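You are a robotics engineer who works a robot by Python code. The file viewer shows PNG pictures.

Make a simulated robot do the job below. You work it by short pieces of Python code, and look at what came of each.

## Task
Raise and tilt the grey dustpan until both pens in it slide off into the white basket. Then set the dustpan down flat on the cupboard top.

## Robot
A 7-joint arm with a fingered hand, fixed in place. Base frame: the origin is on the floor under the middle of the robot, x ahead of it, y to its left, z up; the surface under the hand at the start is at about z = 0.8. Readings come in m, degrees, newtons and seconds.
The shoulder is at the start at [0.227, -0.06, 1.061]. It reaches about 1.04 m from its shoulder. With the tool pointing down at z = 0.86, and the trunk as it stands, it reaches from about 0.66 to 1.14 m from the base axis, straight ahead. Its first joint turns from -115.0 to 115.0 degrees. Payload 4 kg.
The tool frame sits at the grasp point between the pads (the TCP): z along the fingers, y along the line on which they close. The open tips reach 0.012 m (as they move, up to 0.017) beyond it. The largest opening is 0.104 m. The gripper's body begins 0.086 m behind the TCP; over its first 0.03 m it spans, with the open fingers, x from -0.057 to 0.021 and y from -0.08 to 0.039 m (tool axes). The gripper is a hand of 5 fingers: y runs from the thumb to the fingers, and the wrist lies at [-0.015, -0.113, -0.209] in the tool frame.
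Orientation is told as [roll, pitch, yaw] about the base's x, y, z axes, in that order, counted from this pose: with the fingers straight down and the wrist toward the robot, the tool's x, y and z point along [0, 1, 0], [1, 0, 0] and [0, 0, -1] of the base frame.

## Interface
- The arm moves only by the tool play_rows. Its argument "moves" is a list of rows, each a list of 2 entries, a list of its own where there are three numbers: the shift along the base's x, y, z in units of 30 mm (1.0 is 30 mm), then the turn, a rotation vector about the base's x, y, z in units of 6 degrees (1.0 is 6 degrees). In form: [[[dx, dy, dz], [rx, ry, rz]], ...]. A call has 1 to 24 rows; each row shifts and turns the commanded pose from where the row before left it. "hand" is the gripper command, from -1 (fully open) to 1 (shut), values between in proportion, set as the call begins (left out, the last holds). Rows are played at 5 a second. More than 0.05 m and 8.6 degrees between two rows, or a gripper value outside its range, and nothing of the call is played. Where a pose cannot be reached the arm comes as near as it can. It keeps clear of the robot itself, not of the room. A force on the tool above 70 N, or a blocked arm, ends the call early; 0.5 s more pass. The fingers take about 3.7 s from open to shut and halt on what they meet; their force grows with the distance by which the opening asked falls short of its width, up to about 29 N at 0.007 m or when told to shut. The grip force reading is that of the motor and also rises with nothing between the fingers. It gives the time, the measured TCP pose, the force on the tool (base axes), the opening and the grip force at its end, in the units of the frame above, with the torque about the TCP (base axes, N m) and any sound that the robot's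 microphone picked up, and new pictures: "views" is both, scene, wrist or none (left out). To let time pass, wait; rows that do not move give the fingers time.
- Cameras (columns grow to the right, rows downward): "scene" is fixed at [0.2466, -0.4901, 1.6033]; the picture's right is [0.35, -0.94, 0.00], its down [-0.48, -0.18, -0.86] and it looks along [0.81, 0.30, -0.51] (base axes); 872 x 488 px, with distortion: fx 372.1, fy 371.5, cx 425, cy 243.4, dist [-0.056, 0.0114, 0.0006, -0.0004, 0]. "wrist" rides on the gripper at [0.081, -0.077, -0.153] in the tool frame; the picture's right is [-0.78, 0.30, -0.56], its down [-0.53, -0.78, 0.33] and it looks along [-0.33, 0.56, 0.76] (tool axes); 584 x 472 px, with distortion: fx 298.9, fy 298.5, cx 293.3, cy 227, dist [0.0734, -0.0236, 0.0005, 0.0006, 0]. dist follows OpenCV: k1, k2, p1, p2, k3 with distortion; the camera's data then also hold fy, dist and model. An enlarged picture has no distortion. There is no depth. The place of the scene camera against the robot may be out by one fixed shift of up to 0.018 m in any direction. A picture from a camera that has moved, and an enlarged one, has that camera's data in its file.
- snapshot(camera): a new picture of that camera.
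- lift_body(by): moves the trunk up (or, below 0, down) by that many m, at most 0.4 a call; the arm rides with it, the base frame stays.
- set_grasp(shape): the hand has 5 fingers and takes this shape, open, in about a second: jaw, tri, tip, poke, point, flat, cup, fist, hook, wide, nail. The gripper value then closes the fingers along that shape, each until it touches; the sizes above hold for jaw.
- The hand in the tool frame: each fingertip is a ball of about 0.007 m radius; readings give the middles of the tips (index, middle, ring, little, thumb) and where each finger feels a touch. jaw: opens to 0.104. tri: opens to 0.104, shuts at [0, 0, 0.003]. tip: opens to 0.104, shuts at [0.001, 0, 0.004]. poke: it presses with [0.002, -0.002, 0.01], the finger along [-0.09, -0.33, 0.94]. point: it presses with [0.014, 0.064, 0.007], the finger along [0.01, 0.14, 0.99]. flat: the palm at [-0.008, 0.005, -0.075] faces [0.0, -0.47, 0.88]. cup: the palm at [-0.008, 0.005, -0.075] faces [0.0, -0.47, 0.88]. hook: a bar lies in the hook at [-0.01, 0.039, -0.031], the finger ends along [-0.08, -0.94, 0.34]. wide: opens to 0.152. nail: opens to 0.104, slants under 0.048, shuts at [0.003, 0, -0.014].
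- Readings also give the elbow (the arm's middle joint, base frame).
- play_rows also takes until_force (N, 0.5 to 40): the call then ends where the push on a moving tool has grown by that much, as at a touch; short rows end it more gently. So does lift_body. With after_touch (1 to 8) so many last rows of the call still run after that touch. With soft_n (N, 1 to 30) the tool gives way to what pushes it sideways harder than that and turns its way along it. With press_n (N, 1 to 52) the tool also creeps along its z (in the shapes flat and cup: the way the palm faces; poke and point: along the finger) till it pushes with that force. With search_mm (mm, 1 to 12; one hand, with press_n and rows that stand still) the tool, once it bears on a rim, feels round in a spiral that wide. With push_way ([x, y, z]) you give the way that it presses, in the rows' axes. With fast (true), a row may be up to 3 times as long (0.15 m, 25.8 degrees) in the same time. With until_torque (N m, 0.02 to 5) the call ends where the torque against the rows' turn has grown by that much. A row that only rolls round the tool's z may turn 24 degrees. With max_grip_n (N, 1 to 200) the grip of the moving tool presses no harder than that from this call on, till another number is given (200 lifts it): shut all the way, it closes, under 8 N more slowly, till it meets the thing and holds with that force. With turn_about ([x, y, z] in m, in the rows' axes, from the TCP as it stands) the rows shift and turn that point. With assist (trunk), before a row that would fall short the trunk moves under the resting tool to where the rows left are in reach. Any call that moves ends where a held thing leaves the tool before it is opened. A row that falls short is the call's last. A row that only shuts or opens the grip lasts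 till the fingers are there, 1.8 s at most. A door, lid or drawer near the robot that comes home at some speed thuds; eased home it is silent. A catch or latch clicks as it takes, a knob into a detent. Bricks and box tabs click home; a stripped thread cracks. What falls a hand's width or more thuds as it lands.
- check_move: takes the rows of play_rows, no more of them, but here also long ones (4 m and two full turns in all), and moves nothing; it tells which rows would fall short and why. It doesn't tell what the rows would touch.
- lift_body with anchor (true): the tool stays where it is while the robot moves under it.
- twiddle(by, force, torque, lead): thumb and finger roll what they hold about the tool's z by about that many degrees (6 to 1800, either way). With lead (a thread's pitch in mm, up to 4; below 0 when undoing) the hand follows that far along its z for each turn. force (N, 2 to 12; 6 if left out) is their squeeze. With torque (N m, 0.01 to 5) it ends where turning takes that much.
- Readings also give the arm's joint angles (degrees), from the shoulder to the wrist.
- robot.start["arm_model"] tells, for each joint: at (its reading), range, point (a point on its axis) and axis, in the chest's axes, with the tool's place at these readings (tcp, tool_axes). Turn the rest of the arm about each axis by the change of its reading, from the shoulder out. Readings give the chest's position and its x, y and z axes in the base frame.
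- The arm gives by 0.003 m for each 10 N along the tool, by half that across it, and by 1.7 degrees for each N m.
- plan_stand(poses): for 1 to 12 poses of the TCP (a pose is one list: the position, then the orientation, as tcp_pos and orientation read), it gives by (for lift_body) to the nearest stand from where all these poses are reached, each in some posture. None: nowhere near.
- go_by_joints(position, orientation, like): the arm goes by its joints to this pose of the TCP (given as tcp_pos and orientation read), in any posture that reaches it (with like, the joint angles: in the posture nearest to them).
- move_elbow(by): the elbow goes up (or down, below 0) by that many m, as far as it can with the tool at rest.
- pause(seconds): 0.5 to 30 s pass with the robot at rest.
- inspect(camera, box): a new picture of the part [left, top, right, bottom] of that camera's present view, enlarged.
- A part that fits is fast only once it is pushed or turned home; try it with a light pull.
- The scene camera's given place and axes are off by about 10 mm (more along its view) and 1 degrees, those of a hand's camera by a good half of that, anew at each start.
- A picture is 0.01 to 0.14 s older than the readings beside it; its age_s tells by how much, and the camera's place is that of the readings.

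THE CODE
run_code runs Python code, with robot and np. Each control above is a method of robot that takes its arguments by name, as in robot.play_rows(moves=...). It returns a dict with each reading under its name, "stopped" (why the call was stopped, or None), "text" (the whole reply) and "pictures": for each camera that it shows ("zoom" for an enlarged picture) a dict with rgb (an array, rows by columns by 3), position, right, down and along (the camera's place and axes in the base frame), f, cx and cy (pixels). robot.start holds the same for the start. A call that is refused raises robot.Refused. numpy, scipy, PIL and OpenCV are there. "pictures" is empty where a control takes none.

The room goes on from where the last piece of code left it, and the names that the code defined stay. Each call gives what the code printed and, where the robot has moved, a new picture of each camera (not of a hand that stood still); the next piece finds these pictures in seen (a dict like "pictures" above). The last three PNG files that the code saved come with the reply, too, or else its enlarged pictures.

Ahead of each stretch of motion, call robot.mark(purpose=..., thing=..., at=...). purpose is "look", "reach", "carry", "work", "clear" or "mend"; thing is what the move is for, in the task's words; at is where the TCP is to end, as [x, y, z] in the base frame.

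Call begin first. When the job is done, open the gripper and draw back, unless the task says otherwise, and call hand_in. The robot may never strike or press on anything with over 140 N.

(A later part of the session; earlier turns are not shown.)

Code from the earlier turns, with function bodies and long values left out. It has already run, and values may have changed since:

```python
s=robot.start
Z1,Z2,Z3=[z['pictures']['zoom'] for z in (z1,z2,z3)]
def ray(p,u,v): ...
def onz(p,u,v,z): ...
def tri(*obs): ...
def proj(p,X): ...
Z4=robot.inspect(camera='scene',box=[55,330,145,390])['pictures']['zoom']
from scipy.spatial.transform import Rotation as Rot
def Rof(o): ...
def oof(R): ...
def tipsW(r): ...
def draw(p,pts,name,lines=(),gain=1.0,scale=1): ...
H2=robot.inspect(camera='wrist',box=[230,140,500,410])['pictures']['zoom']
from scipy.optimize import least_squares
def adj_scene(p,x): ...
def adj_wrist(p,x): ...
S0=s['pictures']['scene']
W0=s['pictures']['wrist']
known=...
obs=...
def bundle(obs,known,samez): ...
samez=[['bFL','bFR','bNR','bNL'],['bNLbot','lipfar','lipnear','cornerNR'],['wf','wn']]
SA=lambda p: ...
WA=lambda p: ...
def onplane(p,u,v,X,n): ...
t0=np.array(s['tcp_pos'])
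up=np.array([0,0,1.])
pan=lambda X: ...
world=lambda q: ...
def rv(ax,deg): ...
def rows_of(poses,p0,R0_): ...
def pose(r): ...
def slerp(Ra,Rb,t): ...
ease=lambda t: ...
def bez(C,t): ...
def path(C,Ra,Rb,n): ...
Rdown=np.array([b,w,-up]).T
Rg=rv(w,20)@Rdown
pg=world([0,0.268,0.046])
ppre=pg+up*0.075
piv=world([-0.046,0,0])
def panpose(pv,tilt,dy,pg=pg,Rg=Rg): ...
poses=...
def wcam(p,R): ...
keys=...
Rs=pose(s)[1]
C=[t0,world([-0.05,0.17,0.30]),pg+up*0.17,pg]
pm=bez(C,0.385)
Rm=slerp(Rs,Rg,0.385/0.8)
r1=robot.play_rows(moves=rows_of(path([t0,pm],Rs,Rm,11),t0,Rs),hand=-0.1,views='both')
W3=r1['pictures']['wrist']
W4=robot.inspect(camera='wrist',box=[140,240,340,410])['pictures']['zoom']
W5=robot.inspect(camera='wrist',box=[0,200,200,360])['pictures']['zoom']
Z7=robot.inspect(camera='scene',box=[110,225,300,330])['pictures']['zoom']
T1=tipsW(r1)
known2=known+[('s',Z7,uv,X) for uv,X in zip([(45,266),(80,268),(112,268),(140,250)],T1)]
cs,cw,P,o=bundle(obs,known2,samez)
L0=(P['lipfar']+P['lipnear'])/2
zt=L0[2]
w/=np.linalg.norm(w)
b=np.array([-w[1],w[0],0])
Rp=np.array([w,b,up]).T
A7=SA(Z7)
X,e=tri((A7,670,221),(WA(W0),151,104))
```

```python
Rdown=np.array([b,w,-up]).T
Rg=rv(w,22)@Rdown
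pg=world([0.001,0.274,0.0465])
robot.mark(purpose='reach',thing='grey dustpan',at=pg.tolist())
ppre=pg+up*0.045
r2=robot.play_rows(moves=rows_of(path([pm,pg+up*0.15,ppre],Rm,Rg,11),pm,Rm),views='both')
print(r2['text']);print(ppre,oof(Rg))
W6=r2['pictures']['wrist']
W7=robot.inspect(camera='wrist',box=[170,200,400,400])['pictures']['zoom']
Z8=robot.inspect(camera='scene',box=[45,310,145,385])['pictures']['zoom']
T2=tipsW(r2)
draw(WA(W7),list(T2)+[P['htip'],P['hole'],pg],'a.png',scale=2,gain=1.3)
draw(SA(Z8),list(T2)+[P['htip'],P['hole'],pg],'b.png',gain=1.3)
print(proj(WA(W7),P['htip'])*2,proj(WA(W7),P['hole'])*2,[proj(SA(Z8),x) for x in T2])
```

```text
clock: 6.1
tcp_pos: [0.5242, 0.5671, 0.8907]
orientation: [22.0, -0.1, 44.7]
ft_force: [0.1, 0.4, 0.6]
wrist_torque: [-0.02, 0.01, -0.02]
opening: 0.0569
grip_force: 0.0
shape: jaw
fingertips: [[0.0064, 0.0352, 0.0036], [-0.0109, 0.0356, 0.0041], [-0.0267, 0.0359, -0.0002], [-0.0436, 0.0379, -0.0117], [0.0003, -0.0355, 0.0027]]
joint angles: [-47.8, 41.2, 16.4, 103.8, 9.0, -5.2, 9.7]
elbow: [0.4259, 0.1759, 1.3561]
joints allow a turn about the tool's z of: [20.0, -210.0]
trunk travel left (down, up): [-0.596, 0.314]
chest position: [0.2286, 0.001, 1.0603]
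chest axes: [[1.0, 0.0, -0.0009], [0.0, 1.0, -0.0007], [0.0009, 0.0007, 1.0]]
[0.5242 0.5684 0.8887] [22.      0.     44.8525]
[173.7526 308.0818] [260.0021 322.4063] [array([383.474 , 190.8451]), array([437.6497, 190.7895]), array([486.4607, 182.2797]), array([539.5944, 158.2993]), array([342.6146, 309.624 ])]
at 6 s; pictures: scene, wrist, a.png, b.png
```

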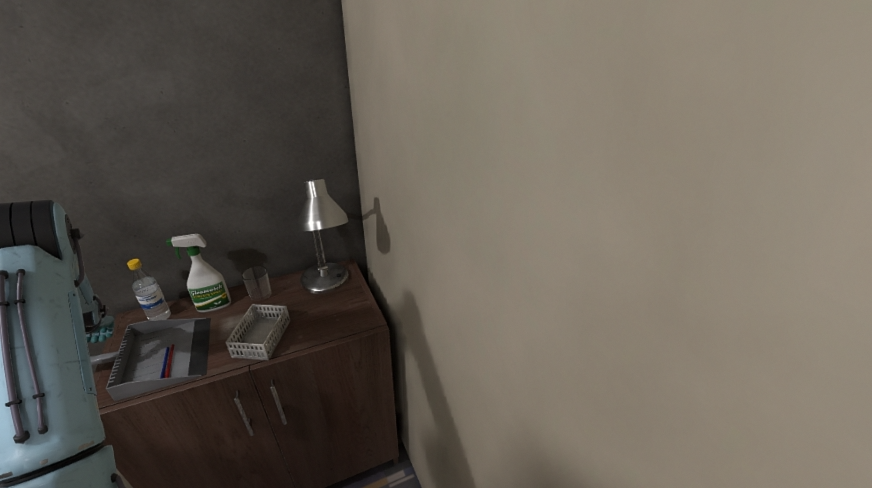

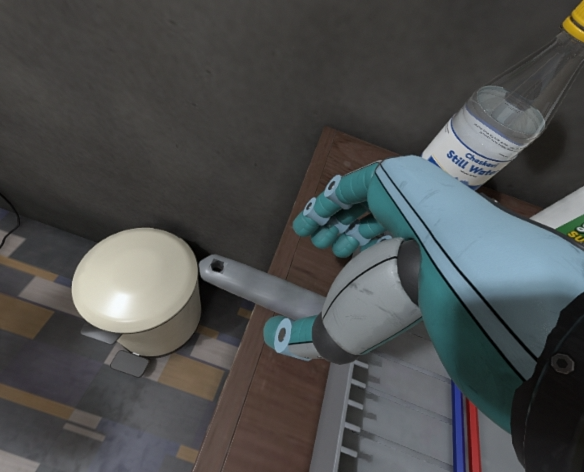

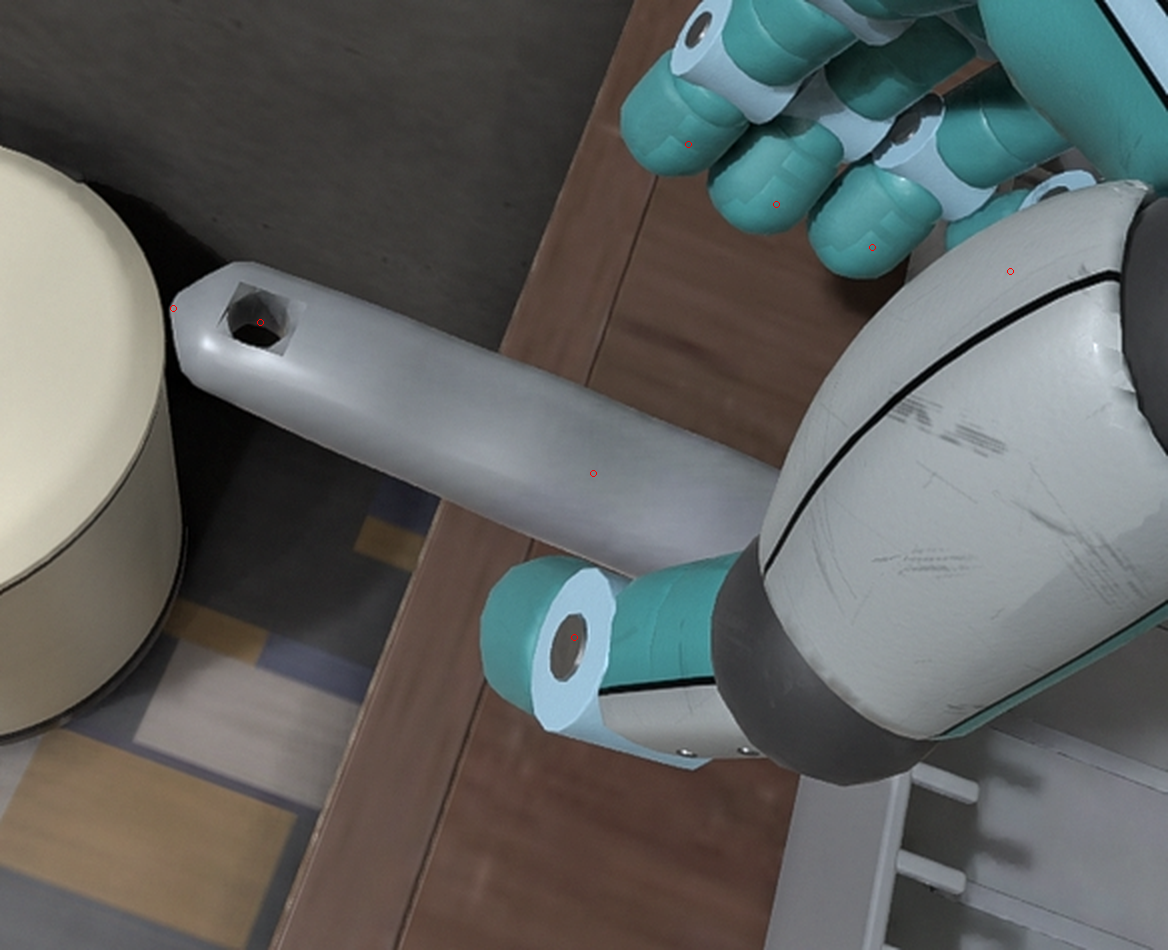

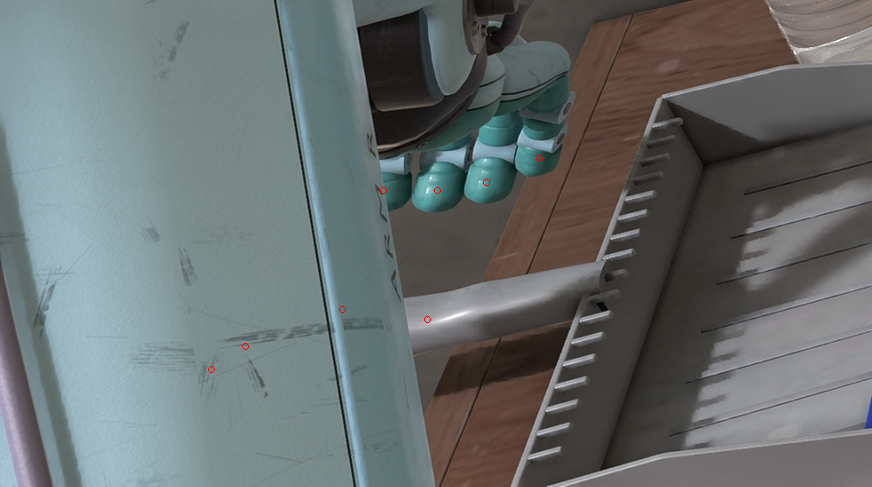

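```python
obs['htip'].append(('w',W7,(171/2,311/2)))
obs['hole'].append(('w',W7,(259/2,319/2)))
known3=known2+[('s',Z8,uv,X) for uv,X in zip([(388,190),(437,191),(488,183),(538,157)],T2)]+[('w',W7,(uv[0]/2,uv[1]/2),X) for uv,X in zip([(670,130),(757,188),(857,233)],T2)]
cs,cw,P,o=bundle(obs,known3,samez)
print(cs,cw,o.cost,np.abs(o.fun).max())
L0=(P['lipfar']+P['lipnear'])/2;zt=L0[2]
w=P['lipfar']-P['lipnear'];w[2]=0;print('width',np.linalg.norm(w));w/=np.linalg.norm(w)
b=np.array([-w[1],w[0],0]);Rp=np.array([w,b,up]).T
print(L0,np.degrees(np.arctan2(w[1],w[0])))
for k,v in P.items():print(k,v,pan(v))
print('pg',pan(pg))
for uv in [(520,216),(440,235),(340,253),(250,272),(190,287)]: print('s',pan(onplane(SA(Z4),*uv,P['hole'],w)))
for uv in [(300,360),(470,430),(600,482),(680,513)]: print('w',pan(onplane(WA(W7),uv[0]/2,uv[1]/2,P['hole'],w)))
print([pan(pg+Rg@np.array(x)) for x in r2['fingertips']])
```

```text
[-0.014  -0.0047 -0.0048  0.001   0.0026  0.0141] [-0.0006  0.0035 -0.0045 -0.0081 -0.0052  0.0109] 21.617842446228714 2.663959894391624
width 0.2409445645334773
[0.7158 0.372  0.7989] 44.81453927188215
bFL [0.8535 0.3142 0.8589] [ 0.0569 -0.1381  0.0601]
bFR [0.8848 0.2099 0.8592] [ 0.0056 -0.2341  0.0603]
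bNR [0.7328 0.1639 0.8591] [-0.1347 -0.1596  0.0602]
bNL [0.7007 0.2687 0.8593] [-0.0835 -0.0627  0.0604]
bNLbot [0.7016 0.2692 0.7996] [-0.0826 -0.0629  0.0007]
lipfar [0.8013 0.4569 0.7989] [ 0.1205 -0.      0.    ]
lipnear [0.6304 0.2871 0.7988] [-0.1205  0.     -0.    ]
wf [0.7937 0.4663 0.8019] [0.1217 0.012  0.0031]
wn [0.6217 0.2957 0.8018] [-0.1205  0.0122  0.003 ]
gap [0.6974 0.2012 0.7958] [-0.1335 -0.1082 -0.0031]
cornerNR [ 0.9785 -0.0783  0.7988] [-0.1311 -0.5046 -0.0001]
lampbtn [1.1212 0.1806 0.822 ] [ 0.1526 -0.4215  0.0232]
htip [0.4739 0.6158 0.8491] [0.0002 0.3435 0.0502]
hole [0.4841 0.6064 0.8561] [0.0008 0.3296 0.0572]
ntc [0.4785 0.4408 0.844 ] [-0.1199  0.216   0.0451]
blueA [0.6548 0.4646 0.8063] [0.022  0.1087 0.0074]
redA [0.6681 0.4602 0.8061] [0.0283 0.0961 0.0072]
pg [0.0025 0.2744 0.0448]
s [0.0008 0.2371 0.0426]
s [0.0008 0.2593 0.0434]
s [0.0008 0.2856 0.0467]
s [0.0008 0.3093 0.0485]
s [0.0008 0.3252 0.0487]
w [0.0008 0.3225 0.0481]
w [0.0008 0.2939 0.0459]
w [0.0008 0.2717 0.0448]
w [0.0008 0.2581 0.0446]
[array([0.0377, 0.2817, 0.0439]), array([0.0381, 0.2658, 0.037 ]), array([0.0384, 0.2496, 0.035 ]), array([0.0405, 0.2296, 0.0394]), array([-0.033 ,  0.2756,  0.0425])]
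at 6 s; pictures: none, as the robot has not moved
```

```python
pg=world([0.001,0.2735,0.0468])
robot.mark(purpose='reach',thing='grey dustpan',at=pg.tolist())
r3=robot.play_rows(moves=rows_of(path([ppre,pg],Rg,Rg,5),ppre,Rg))
print(r3['tcp_pos'],pg,r3['ft_force'],r3['stopped'])
if r3['stopped'] is None and np.linalg.norm(np.array(r3['tcp_pos'])-pg)<0.003:
    r4=robot.play_rows(moves=[[[0,0,0],[0,0,0]]]*9,hand=1,views='both')
    print(r4['text'])
    W8=robot.inspect(camera='wrist',box=[170,180,400,380])['pictures']['zoom']
    Z9=robot.inspect(camera='scene',box=[50,290,230,410])['pictures']['zoom']
    Z10=robot.inspect(camera='scene',box=[70,335,140,380])['pictures']['zoom']
```

```text
[0.524, 0.5655, 0.8488] [0.5238 0.5667 0.8457] [0.4, 0.7, 0.4] None
at 8 s; pictures: scene, wrist
```

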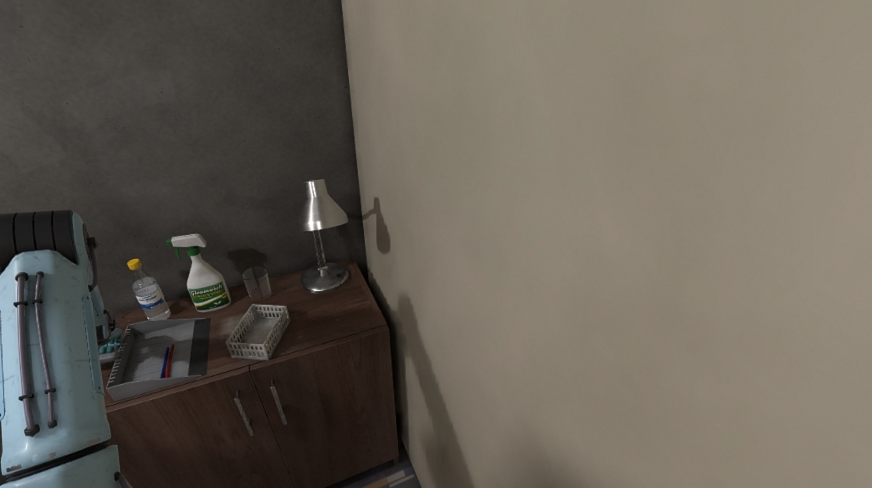

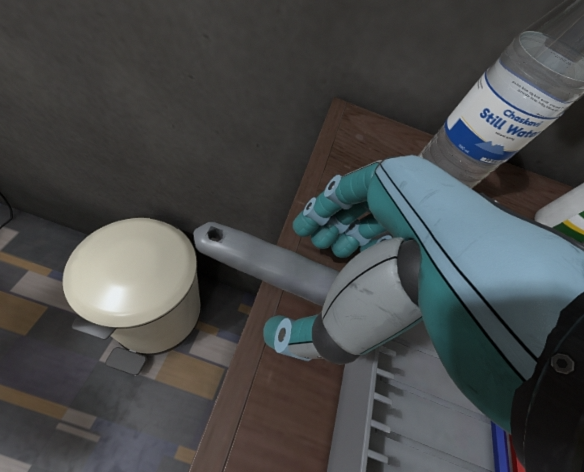

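```python
sn=robot.snapshot(camera='wrist');print(sn['text'],list(sn.keys()))
def pose_from_cam(c):
    Cs=np.array([W0['right'],W0['down'],W0['along']]).T;Cc=np.array([c['right'],c['down'],c['along']]).T
    M=Rot.from_matrix(Cc@Cs.T).as_matrix();return c['position']-M@(W0['position']-t0),M@Rs
p_,R_=pose_from_cam(sn['pictures']['wrist']);print(p_,oof(R_),pan(p_),pg)
print(pose_from_cam(W7)[0],pose_from_cam(W6)[0],r2['tcp_pos'],pm,r1['tcp_pos'])
```

```text
taken ['stopped', 'text', 'taken', 'pictures']
[0.5218 0.5659 0.8467] [22.1241  0.0435 44.6037] [-0.001   0.2743  0.0479] [0.5238 0.5667 0.8457]
[0.5219 0.5691 0.8903] [0.5219 0.5691 0.8903] [0.5242, 0.5671, 0.8907] [0.5852 0.4288 1.0727] [0.5844, 0.4294, 1.0752]
at 8 s; pictures: none, as the robot has not moved
```

```python
d=-up*0.0018+w*0.001
r4=robot.play_rows(moves=[[list(d/0.03),[0,0,0]]]+[[[0,0,0],[0,0,0]]]*8,hand=1,views='both')
print(r4['text'])
W8=robot.inspect(camera='wrist',box=[170,180,400,380])['pictures']['zoom']
Z9=robot.inspect(camera='scene',box=[50,290,230,410])['pictures']['zoom']
Z10=robot.inspect(camera='scene',box=[70,335,140,380])['pictures']['zoom']
```

```text
clock: 10.1
tcp_pos: [0.5242, 0.5675, 0.8458]
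orientation: [21.8, 0.0, 44.8]
ft_force: [0.7, 1.0, 0.9]
mean force: [0.09, 0.3, 0.61]
wrist_torque: [-0.04, -0.06, 0.18]
opening: 0.011
grip_force: 29.1
shape: jaw
fingertips: [[0.0119, 0.0107, 0.0038], [-0.0108, 0.0116, 0.0036], [-0.0269, 0.0118, 0.0012], [-0.0423, 0.0116, -0.0122], [-0.0001, -0.0189, 0.003]]
touch: [[0.0122, 0.0072, 0.0037], [-0.0113, 0.0074, 0.0028], [-0.0266, 0.007, 0.0006], [-0.0419, 0.0072, -0.0118], [0.0001, -0.0157, 0.0027]]
joint angles: [-47.2, 45.9, 17.1, 103.8, 7.8, -9.6, 9.0]
elbow: [0.4405, 0.1895, 1.3293]
joints allow a turn about the tool's z of: [30.0, -210.0]
trunk travel left (down, up): [-0.596, 0.314]
chest position: [0.2285, 0.001, 1.0603]
chest axes: [[1.0, 0.0, -0.0008], [0.0, 1.0, -0.0007], [0.0008, 0.0007, 1.0]]
at 10 s; pictures: scene, wrist, 027_zoom.png, 028_zoom.png, 029_zoom.png
```

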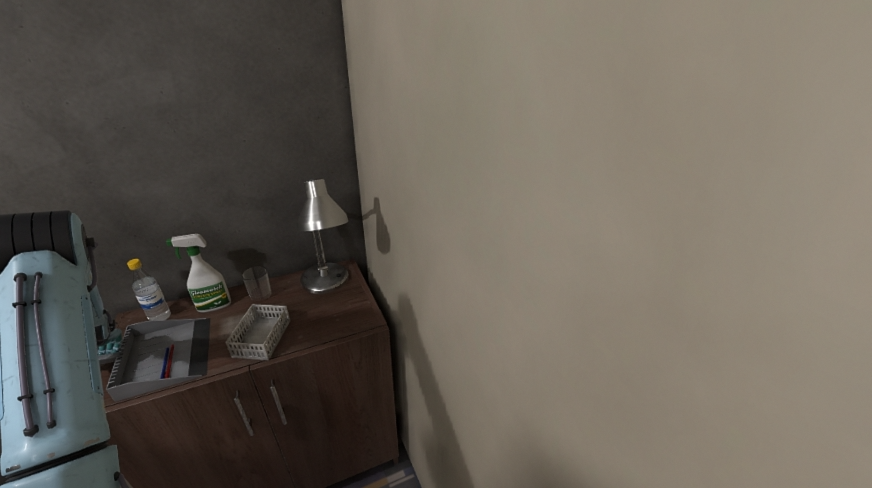

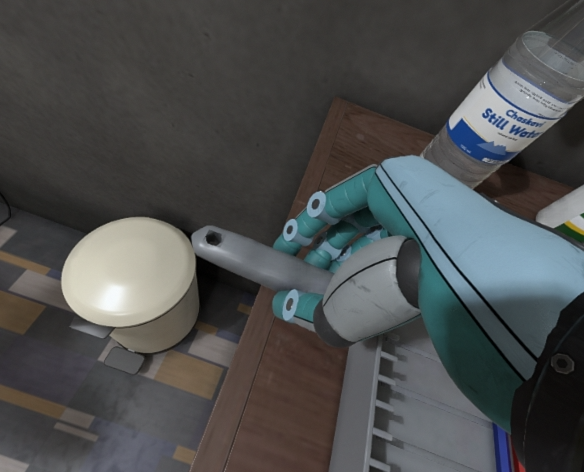

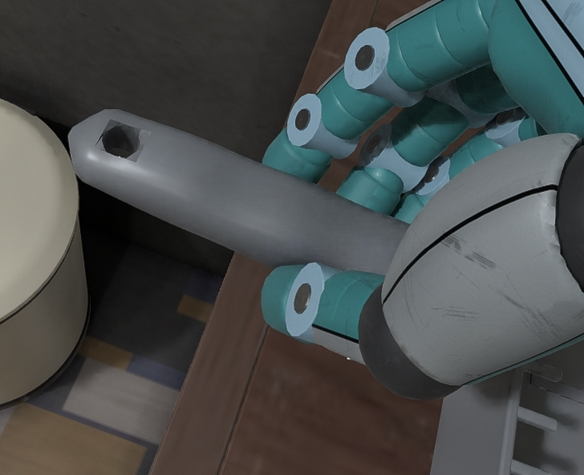

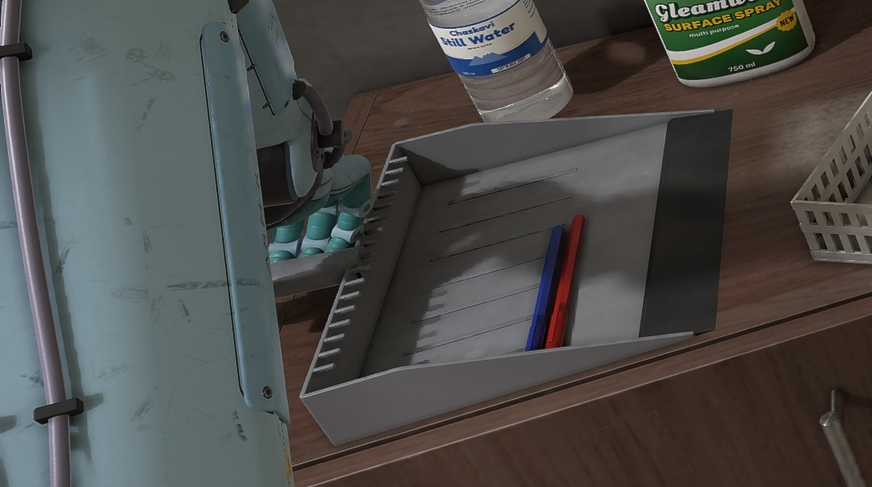

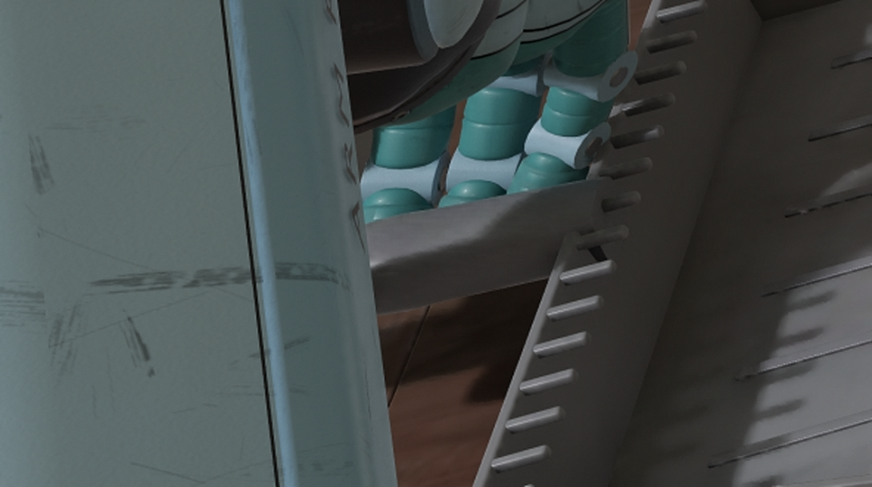

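```python
pc=pg+d;Rc=Rg.copy();pgrip=pc.copy()
pl=pc+up*0.085-b*0.025
robot.mark(purpose='carry',thing='grey dustpan',at=pl.tolist())
r5=robot.play_rows(moves=rows_of(path([pc,pc+up*0.06,pl],Rc,Rc,9),pc,Rc),views='both');pc=pl
print(r5['text'])
W9=robot.inspect(camera='wrist',box=[170,180,400,380])['pictures']['zoom']
Z11=robot.inspect(camera='scene',box=[90,280,300,400])['pictures']['zoom']
```

```text
clock: 12.3
tcp_pos: [0.5411, 0.5492, 0.9315]
orientation: [22.1, -0.1, 44.8]
ft_force: [-1.1, -0.9, -1.2]
wrist_torque: [0.17, 0.02, 0.0]
opening: 0.0101
grip_force: 28.9
shape: jaw
fingertips: [[0.0064, 0.0112, 0.0056], [-0.0111, 0.0121, 0.0039], [-0.0282, 0.0113, 0.0004], [-0.0414, 0.0102, -0.0121], [-0.0001, -0.0189, 0.003]]
touch: [[0.0064, 0.0076, 0.0056], [-0.0106, 0.0076, 0.0043], [-0.0261, 0.0061, 0.0004], [-0.0422, 0.0049, -0.0094], [0.0007, -0.0134, 0.0026]]
joint angles: [-42.7, 37.0, 19.5, 104.7, 7.8, -1.3, 9.0]
elbow: [0.4286, 0.1419, 1.3748]
joints allow a turn about the tool's z of: [30.0, -200.0]
trunk travel left (down, up): [-0.596, 0.314]
chest position: [0.2286, 0.001, 1.0603]
chest axes: [[1.0, 0.0, -0.0009], [0.0, 1.0, -0.0006], [0.0009, 0.0006, 1.0]]
at 12 s; pictures: scene, wrist, 032_zoom.png, 033_zoom.png
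```

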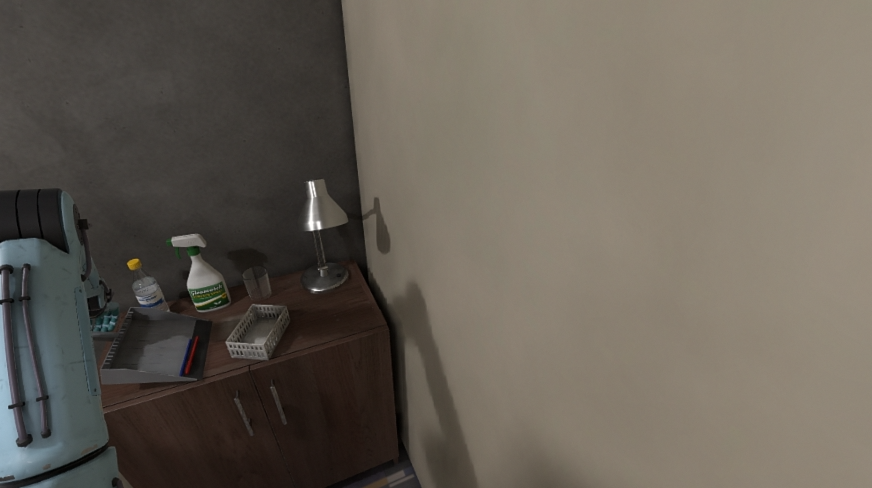

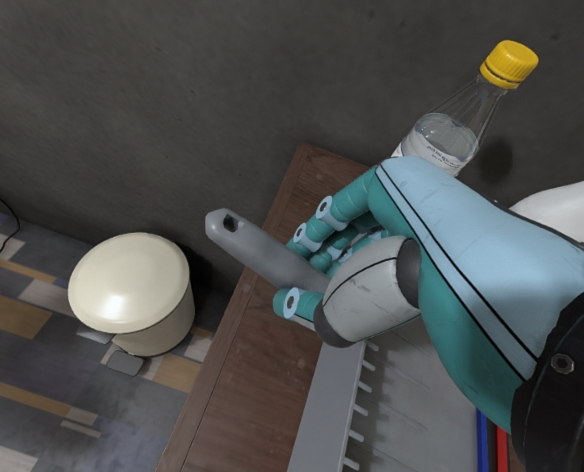

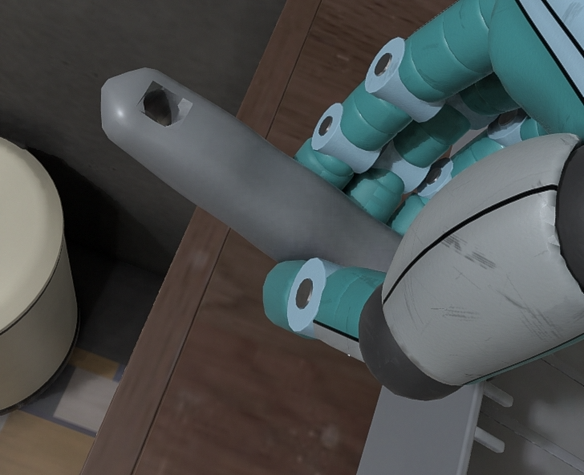

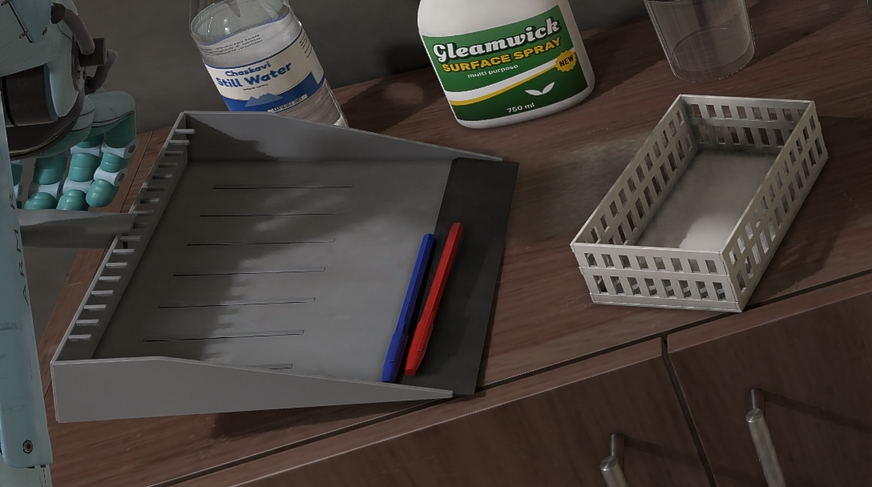

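```python
M={'lipfar':[0.1205,0,0],'lipnear':[-0.1205,0,0],'wf':[0.1217,0.012,0.003],'wn':[-0.1205,0.012,0.003],'ntc':[-0.120,0.216,0.045],'ftc':[0.1215,0.216,0.045],'nbc':[-0.1205,0.216,0],'hole':[0.0008,0.3296,0.0572],'htip':[0.0002,0.3435,0.0502]}
M={k:np.array(v) for k,v in M.items()}
def fitpan(ob,x0=np.zeros(6),prior=None):
    def res(x):
        R=Rot.from_euler('yxz',x[3:],degrees=True).as_matrix()
        return np.concatenate([proj(p,world(x[:3]+R@M[k]))-uv for p,k,uv in ob])
    o=least_squares(res,x0,x_scale=[.001]*3+[.3]*3);x=o.x
    R=Rot.from_euler('yxz',x[3:],degrees=True).as_matrix()
    print('lip c',x[:3],'roll,tilt,yaw',x[3:],'res',np.round(o.fun,1))
    print({k:(x[:3]+R@M[k]).round(4).tolist() for k in('lipfar','lipnear','nbc','ftc')})
    return x[:3],R
def pens(p,t,R,uvs,h=0.007):
    for k,uv in uvs.items():
        X=onplane(p,*uv,world(t+R@[0,0,h]),Rp@R[:,2]);print(k,R.T@(pan(X)-t),pan(X))
a=SA(Z9);tg,Rpg=fitpan([(a,'lipfar',(733,110)),(a,'lipnear',(715,330)),(a,'wf',(715,110)),(a,'wn',(693,333)),(a,'ntc',(301,397)),(a,'nbc',(336,445)),(a,'ftc',(395,143)),(WA(W8),'hole',(121,139)),(WA(W8),'htip',(70,133))])
a=SA(Z11);t1,Rp1=fitpan([(a,'lipfar',(518,162)),(a,'lipnear',(476,394)),(a,'wf',(503,158)),(a,'wn',(452,393)),(a,'ntc',(51,361)),(a,'nbc',(57,422)),(a,'ftc',(181,112)),(WA(W9),'hole',(161,103)),(WA(W9),'htip',(104,80))])
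pens(a,t1,Rp1,{'bF':(430,235),'bN':(388,381),'rF':(458,224),'rN':(409,375)})
Z12=robot.inspect(camera='scene',box=[90,280,300,400])['pictures']['zoom']
Z13=robot.inspect(camera='scene',box=[160,315,230,390])['pictures']['zoom']
W10=robot.inspect(camera='wrist',box=[170,180,400,380])['pictures']['zoom']
```

```text
lip c [ 0.001   0.0004 -0.0021] roll,tilt,yaw [-0.3131  0.0534  0.1796] res [ 0.7 -0.9 -0.3  0.4  1.4 -0.5  0.8  0.3  1.5  0.4 -1.2 -1.6  1.4  0.6
 -0.8 -0.7 -1.1  0.4]
{'lipfar': [0.1215, 0.0008, -0.0014], 'lipnear': [-0.1195, 0.0001, -0.0027], 'nbc': [-0.1201, 0.2161, -0.0025], 'ftc': [0.1216, 0.2168, 0.0438]}
lip c [-0.0164  0.0026 -0.0004] roll,tilt,yaw [ 0.6    18.2689 -3.7485] res [ 1.2  0.4 -2.8  1.  -0.5  0.4  0.4 -0.2  2.1  1.3  0.5 -4.2  2.3 -1.5
  0.8 -1.6 -2.9  2. ]
{'lipfar': [0.1038, -0.0049, -0.0016], 'lipnear': [-0.1367, 0.0101, 0.0008], 'nbc': [-0.1233, 0.2148, 0.0685], 'ftc': [0.1178, 0.1856, 0.1089]}
bF [0.0286 0.0476 0.007 ] [0.015  0.0437 0.0209]
bN [-0.1111  0.0499  0.007 ] [-0.1243  0.0546  0.023 ]
rF [0.0403 0.0315 0.007 ] [0.0256 0.0278 0.0158]
rN [-0.1068  0.0389  0.007 ] [-0.1207  0.0439  0.0195]
at 12 s; pictures: 035_zoom.png, 036_zoom.png, 037_zoom.png
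```

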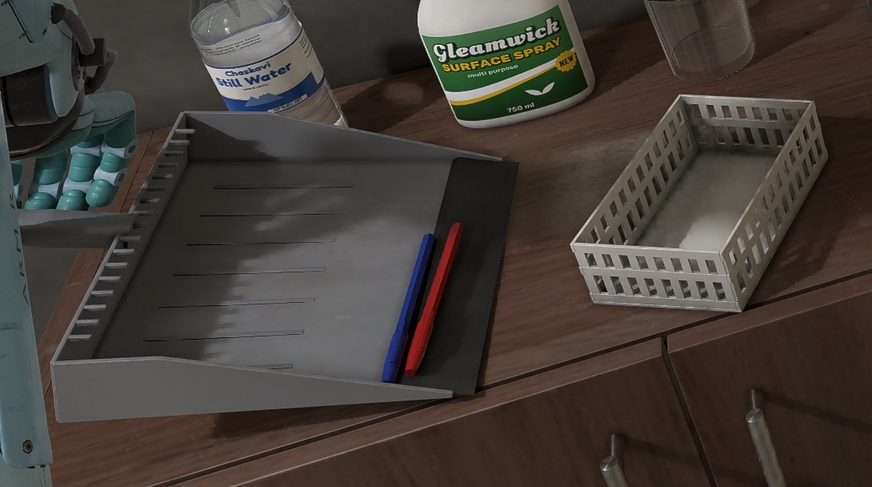

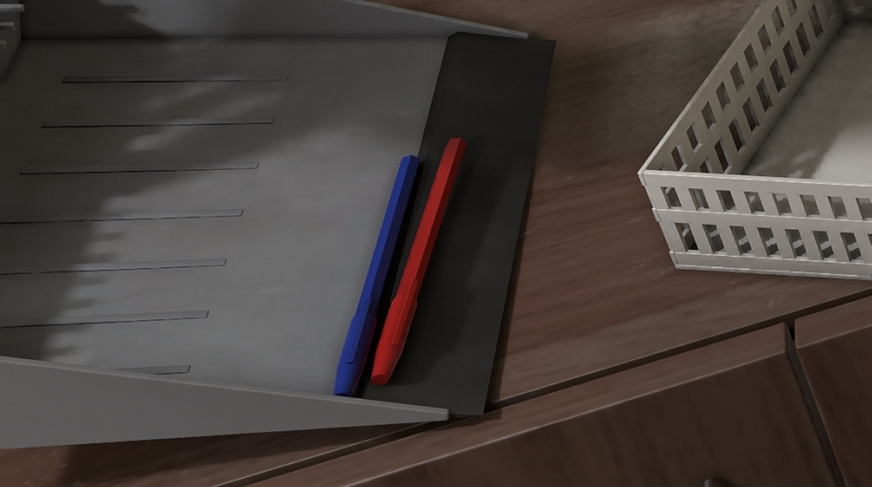

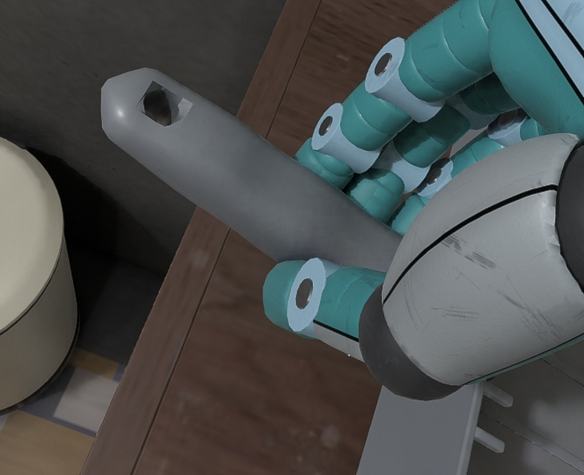

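```python
def toolpt(pic,uv,x):
    p_,R_=pose_from_cam(pic);return R_.T@(onplane(WA(pic),*uv,p_+R_[:,0]*x,R_[:,0])-p_)
print('shut PIP',toolpt(W9,(385,66),0.016),'DIP',toolpt(W9,(327,126),0.015))
print('half DIP',toolpt(W7,(349,15),0.015))
print('open PIP',toolpt(H2,(477/2,81),0.016),'DIP',toolpt(H2,(413/2,95),0.015))
wl=Rp@Rp1[:,0];wl[2]=0;wl/=np.linalg.norm(wl)
lipc=world([t1[0],t1[1],-0.001])
def about(p,R,c,Mx): return c+Mx@(p-c),Mx@R
low=[about(pc,Rc,lipc,rv(wl,-18.3*ease(i/10))) for i in range(1,11)]
print(pan(low[-1][0]),oof(low[-1][1]))
Rh=low[-1][1]@rv([1,0,0],-28)
print('palm faces',Rp.T@Rh@[0,-0.47,0.88],oof(Rh))
palmT=np.array([-0.008,0.005,-0.075])
ph=world([0,0.268,0.065])-Rh@palmT
print(ph,pan(ph))
poses=low[4::5]+[(low[-1][0]+up*0.03,low[-1][1]),(ph+up*0.05,Rh),(ph,Rh),(ph+up*0.08,Rh)]+[panpose([-0.037,-0.128,0.066],t,0,ph,Rh) for t in (0,20,40,55)]
print(robot.check_move(moves=rows_of(poses,pc,Rc))['text'])
```

```text
shut PIP [ 0.016   0.0264 -0.0366] DIP [ 0.015   0.0176 -0.0152]
half DIP [ 0.015   0.0392 -0.0149]
open PIP [ 0.016   0.0427 -0.0384] DIP [ 0.015   0.0496 -0.0166]
[0.0038 0.2771 0.046 ] [ 3.7337  1.1292 44.6709]
palm faces [-0.0213  0.065  -0.9953] [  4.1832 -26.8068  42.708 ]
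[0.5391 0.5917 0.7954] [ 0.0295  0.2804 -0.0035]
every row is in reach
fingertips at the last pose, as now bent (base frame): [[0.722, 0.441, 1.101], [0.728, 0.434, 1.087], [0.734, 0.424, 1.074], [0.741, 0.408, 1.067], [0.696, 0.426, 1.09]]
at 12 s; pictures: scene, wrist
```

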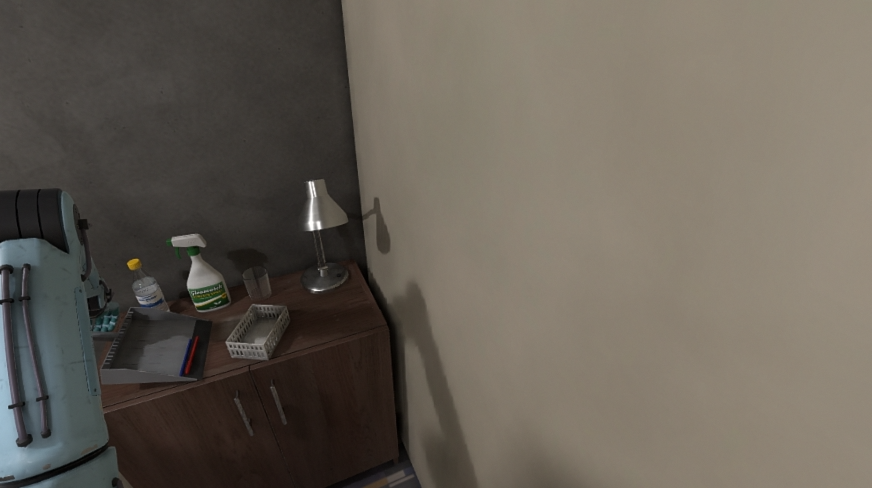

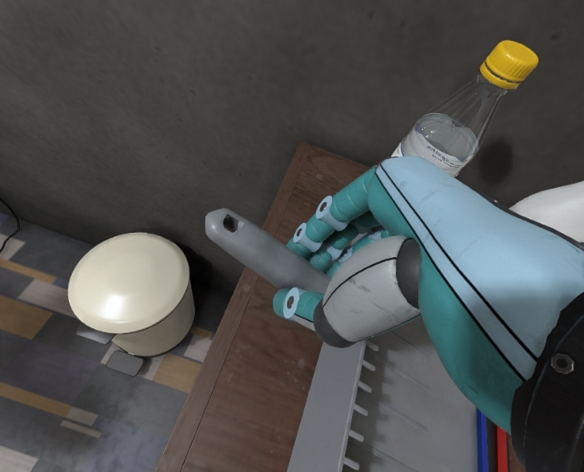

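```python
robot.mark(purpose='mend',thing='grey dustpan',at=low[-1][0].tolist())
r6=robot.play_rows(moves=rows_of(low,pc,Rc),views='both');pc,Rc=low[-1]
print(r6['text'],pc)
W11=robot.inspect(camera='wrist',box=[170,180,400,380])['pictures']['zoom']
Z14=robot.inspect(camera='scene',box=[50,290,230,410])['pictures']['zoom']
```

```text
clock: 14.5
tcp_pos: [0.5223, 0.5715, 0.8479]
orientation: [3.9, 1.0, 44.8]
ft_force: [0.9, -1.2, -1.6]
wrist_torque: [0.17, -0.02, 0.04]
opening: 0.0101
grip_force: 29.1
shape: jaw
fingertips: [[0.0064, 0.0112, 0.0056], [-0.0111, 0.0121, 0.0039], [-0.0272, 0.0111, 0.0008], [-0.0428, 0.0086, -0.0115], [-0.0001, -0.0189, 0.003]]
touch: [[0.006, 0.007, 0.0057], [-0.0111, 0.0074, 0.0041], [-0.0273, 0.0062, -0.0004], [-0.0436, 0.0056, -0.0106], [-0.0003, -0.0148, 0.0031]]
joint angles: [-77.8, 45.7, -16.6, 98.8, 12.1, 2.0, 14.3]
elbow: [0.3074, 0.261, 1.3307]
joints allow a turn about the tool's z of: [0.0, -170.0]
trunk travel left (down, up): [-0.596, 0.314]
chest position: [0.227, 0.0014, 1.0618]
chest axes: [[1.0, 0.0, -0.0008], [0.0, 1.0, -0.0009], [0.0008, 0.0009, 1.0]] [0.5232 0.5713 0.8448]
at 15 s; pictures: scene, wrist, 041_zoom.png, 042_zoom.png
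```

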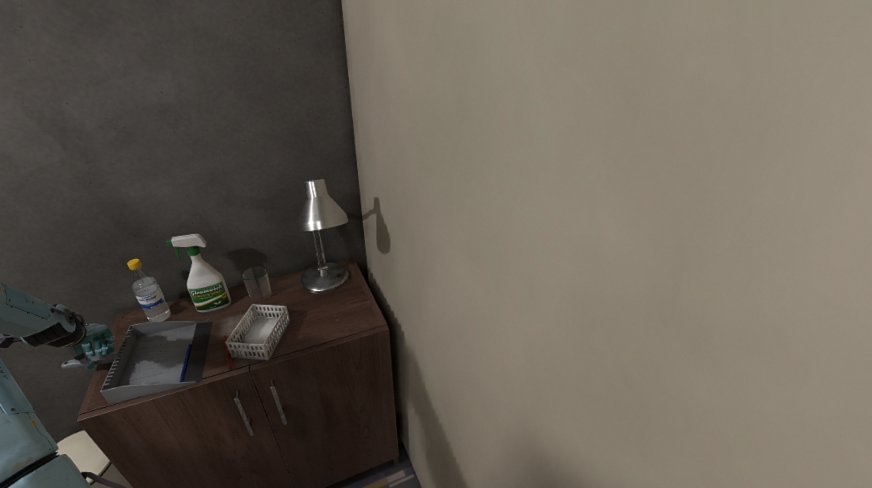

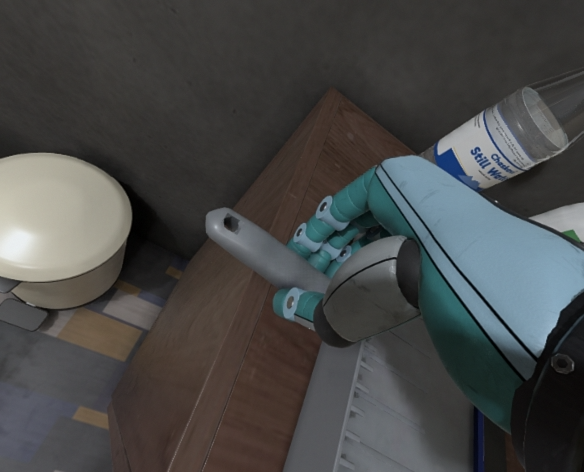

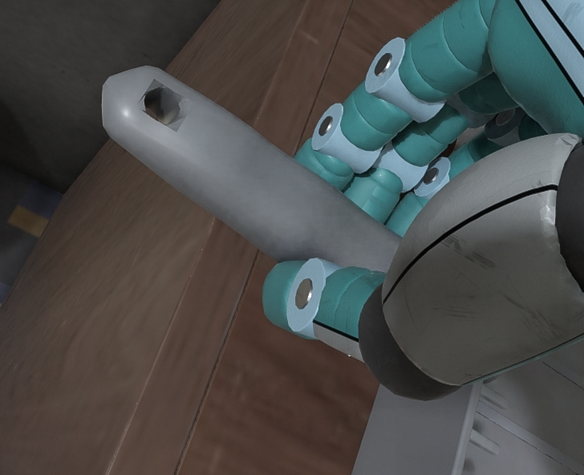

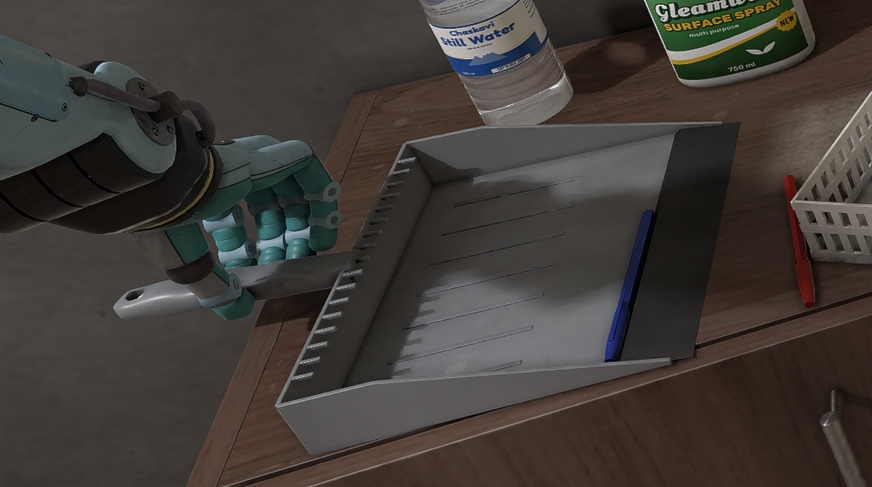

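```python
Z15=robot.inspect(camera='scene',box=[195,325,275,380])['pictures']['zoom']
Z16=robot.inspect(camera='scene',box=[200,280,320,370])['pictures']['zoom']
Z17=robot.inspect(camera='scene',box=[50,310,140,380])['pictures']['zoom']
a=SA(Z14);t2,Rp2=fitpan([(a,'lipfar',(740,123)),(a,'lipnear',(693,357)),(a,'wf',(724,122)),(a,'wn',(671,361)),(a,'ntc',(276,406)),(a,'nbc',(311,454)),(a,'ftc',(403,145)),(WA(W11),'hole',(162,102)),(WA(W11),'htip',(105,79))])
pens(a,t2,Rp2,{'bF':(650,211),'bN':(611,361),'rF':(789,176),'rN':(809,304)},h=0.005)
```

```text
lip c [-0.0195  0.003  -0.0021] roll,tilt,yaw [-0.3892  1.007  -4.2524] res [ 1.5 -0.1  0.1  2.   0.2  0.4  0.7 -0.1  1.4 -1.4 -1.8 -2.9  2.9 -4.4
  0.7 -0.5 -3.8  1.1]
{'lipfar': [0.1006, -0.006, -0.0013], 'lipnear': [-0.1397, 0.0119, -0.003], 'nbc': [-0.1237, 0.2273, 0.0008], 'ftc': [0.1173, 0.2086, 0.0475]}
bF [0.0316 0.0497 0.005 ] [0.0156 0.0501 0.0039]
bN [-0.1096  0.0493  0.005 ] [-0.1252  0.0602  0.003 ]
rF [ 0.0382 -0.0444  0.005 ] [ 0.0152 -0.0442  0.0023]
rN [-0.1001 -0.0707  0.005 ] [-0.1247 -0.0602  0.0009]
at 15 s; pictures: 044_zoom.png, 045_zoom.png, 046_zoom.png
```

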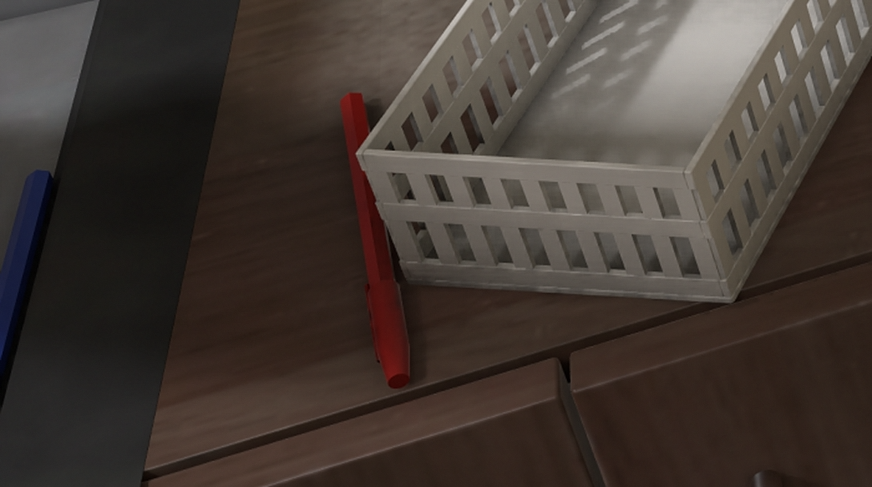

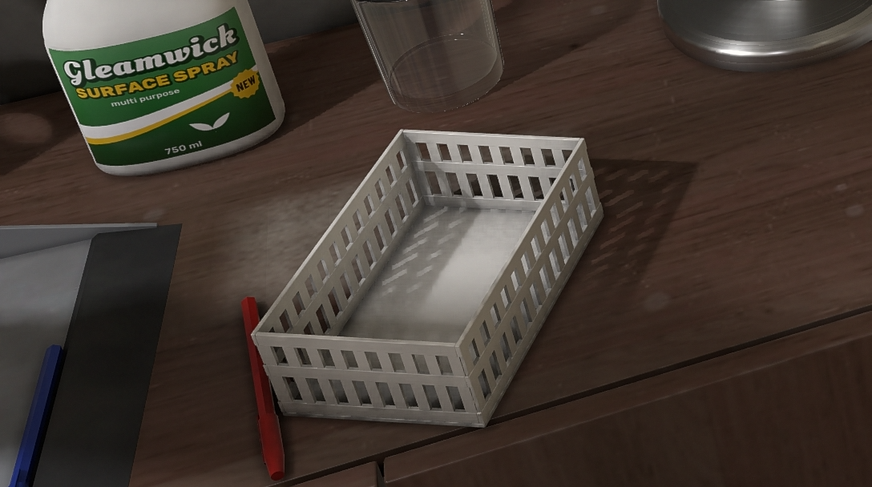

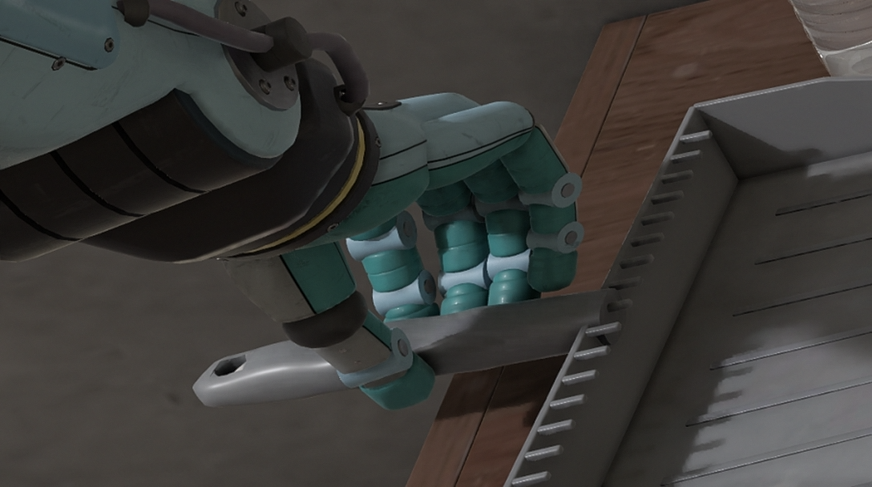

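```python
rF=onz(SA(Z15),351,98,zt+0.004);rN=onz(SA(Z15),399,381,zt+0.004)
print(pan(rF),pan(rN),np.linalg.norm(rF-rN))
X,e=tri((SA(S0),316,181),(WA(W0),530,42));print('lamp top',X,pan(X),e)
X,e=tri((SA(S0),323,221),(WA(W0),432,158));print('lamp rim c',X,pan(X),e)
e_=(rF-rN)/np.linalg.norm(rF-rN);n_=np.cross(up,e_)
pp=rF-e_*0.022
for name,Rn in (('opt2',np.array([-e_,n_,-up]).T),('opt1',np.array([e_,-n_,-up]).T)):
    poses=[(pc+up*0.05,Rc)]+path([pc+up*0.05,pp+up*0.11],Rc,Rn,6)+[(pp,Rn),(pp+up*0.05,Rn),(pp+b*0.14+w*0.015,Rn)]
    print(name,oof(Rn),robot.check_move(moves=rows_of(poses,pc,Rc))['text'])
```

```text
[ 0.0119 -0.0442  0.004 ] [-0.1285 -0.0616  0.004 ] 0.1414839767598338
lamp top [0.986  0.1048 1.2396] [ 0.0033 -0.38    0.4407] [0.0, 0.0]
lamp rim c [0.9473 0.0752 1.133 ] [-0.045  -0.3737  0.3342] [0.0108, 0.0108]
opt2 [  0.       0.     141.8667] every row is in reach
fingertips at the last pose, as now bent (base frame): [[0.64, 0.444, 0.8], [0.651, 0.457, 0.801], [0.661, 0.469, 0.805], [0.673, 0.481, 0.817], [0.668, 0.43, 0.802]]
opt1 [  0.       0.     -38.1333] every row is in reach
fingertips at the last pose, as now bent (base frame): [[0.666, 0.439, 0.8], [0.656, 0.425, 0.801], [0.645, 0.413, 0.805], [0.634, 0.402, 0.817], [0.638, 0.453, 0.802]]
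at 15 s; pictures: scene, wrist
```

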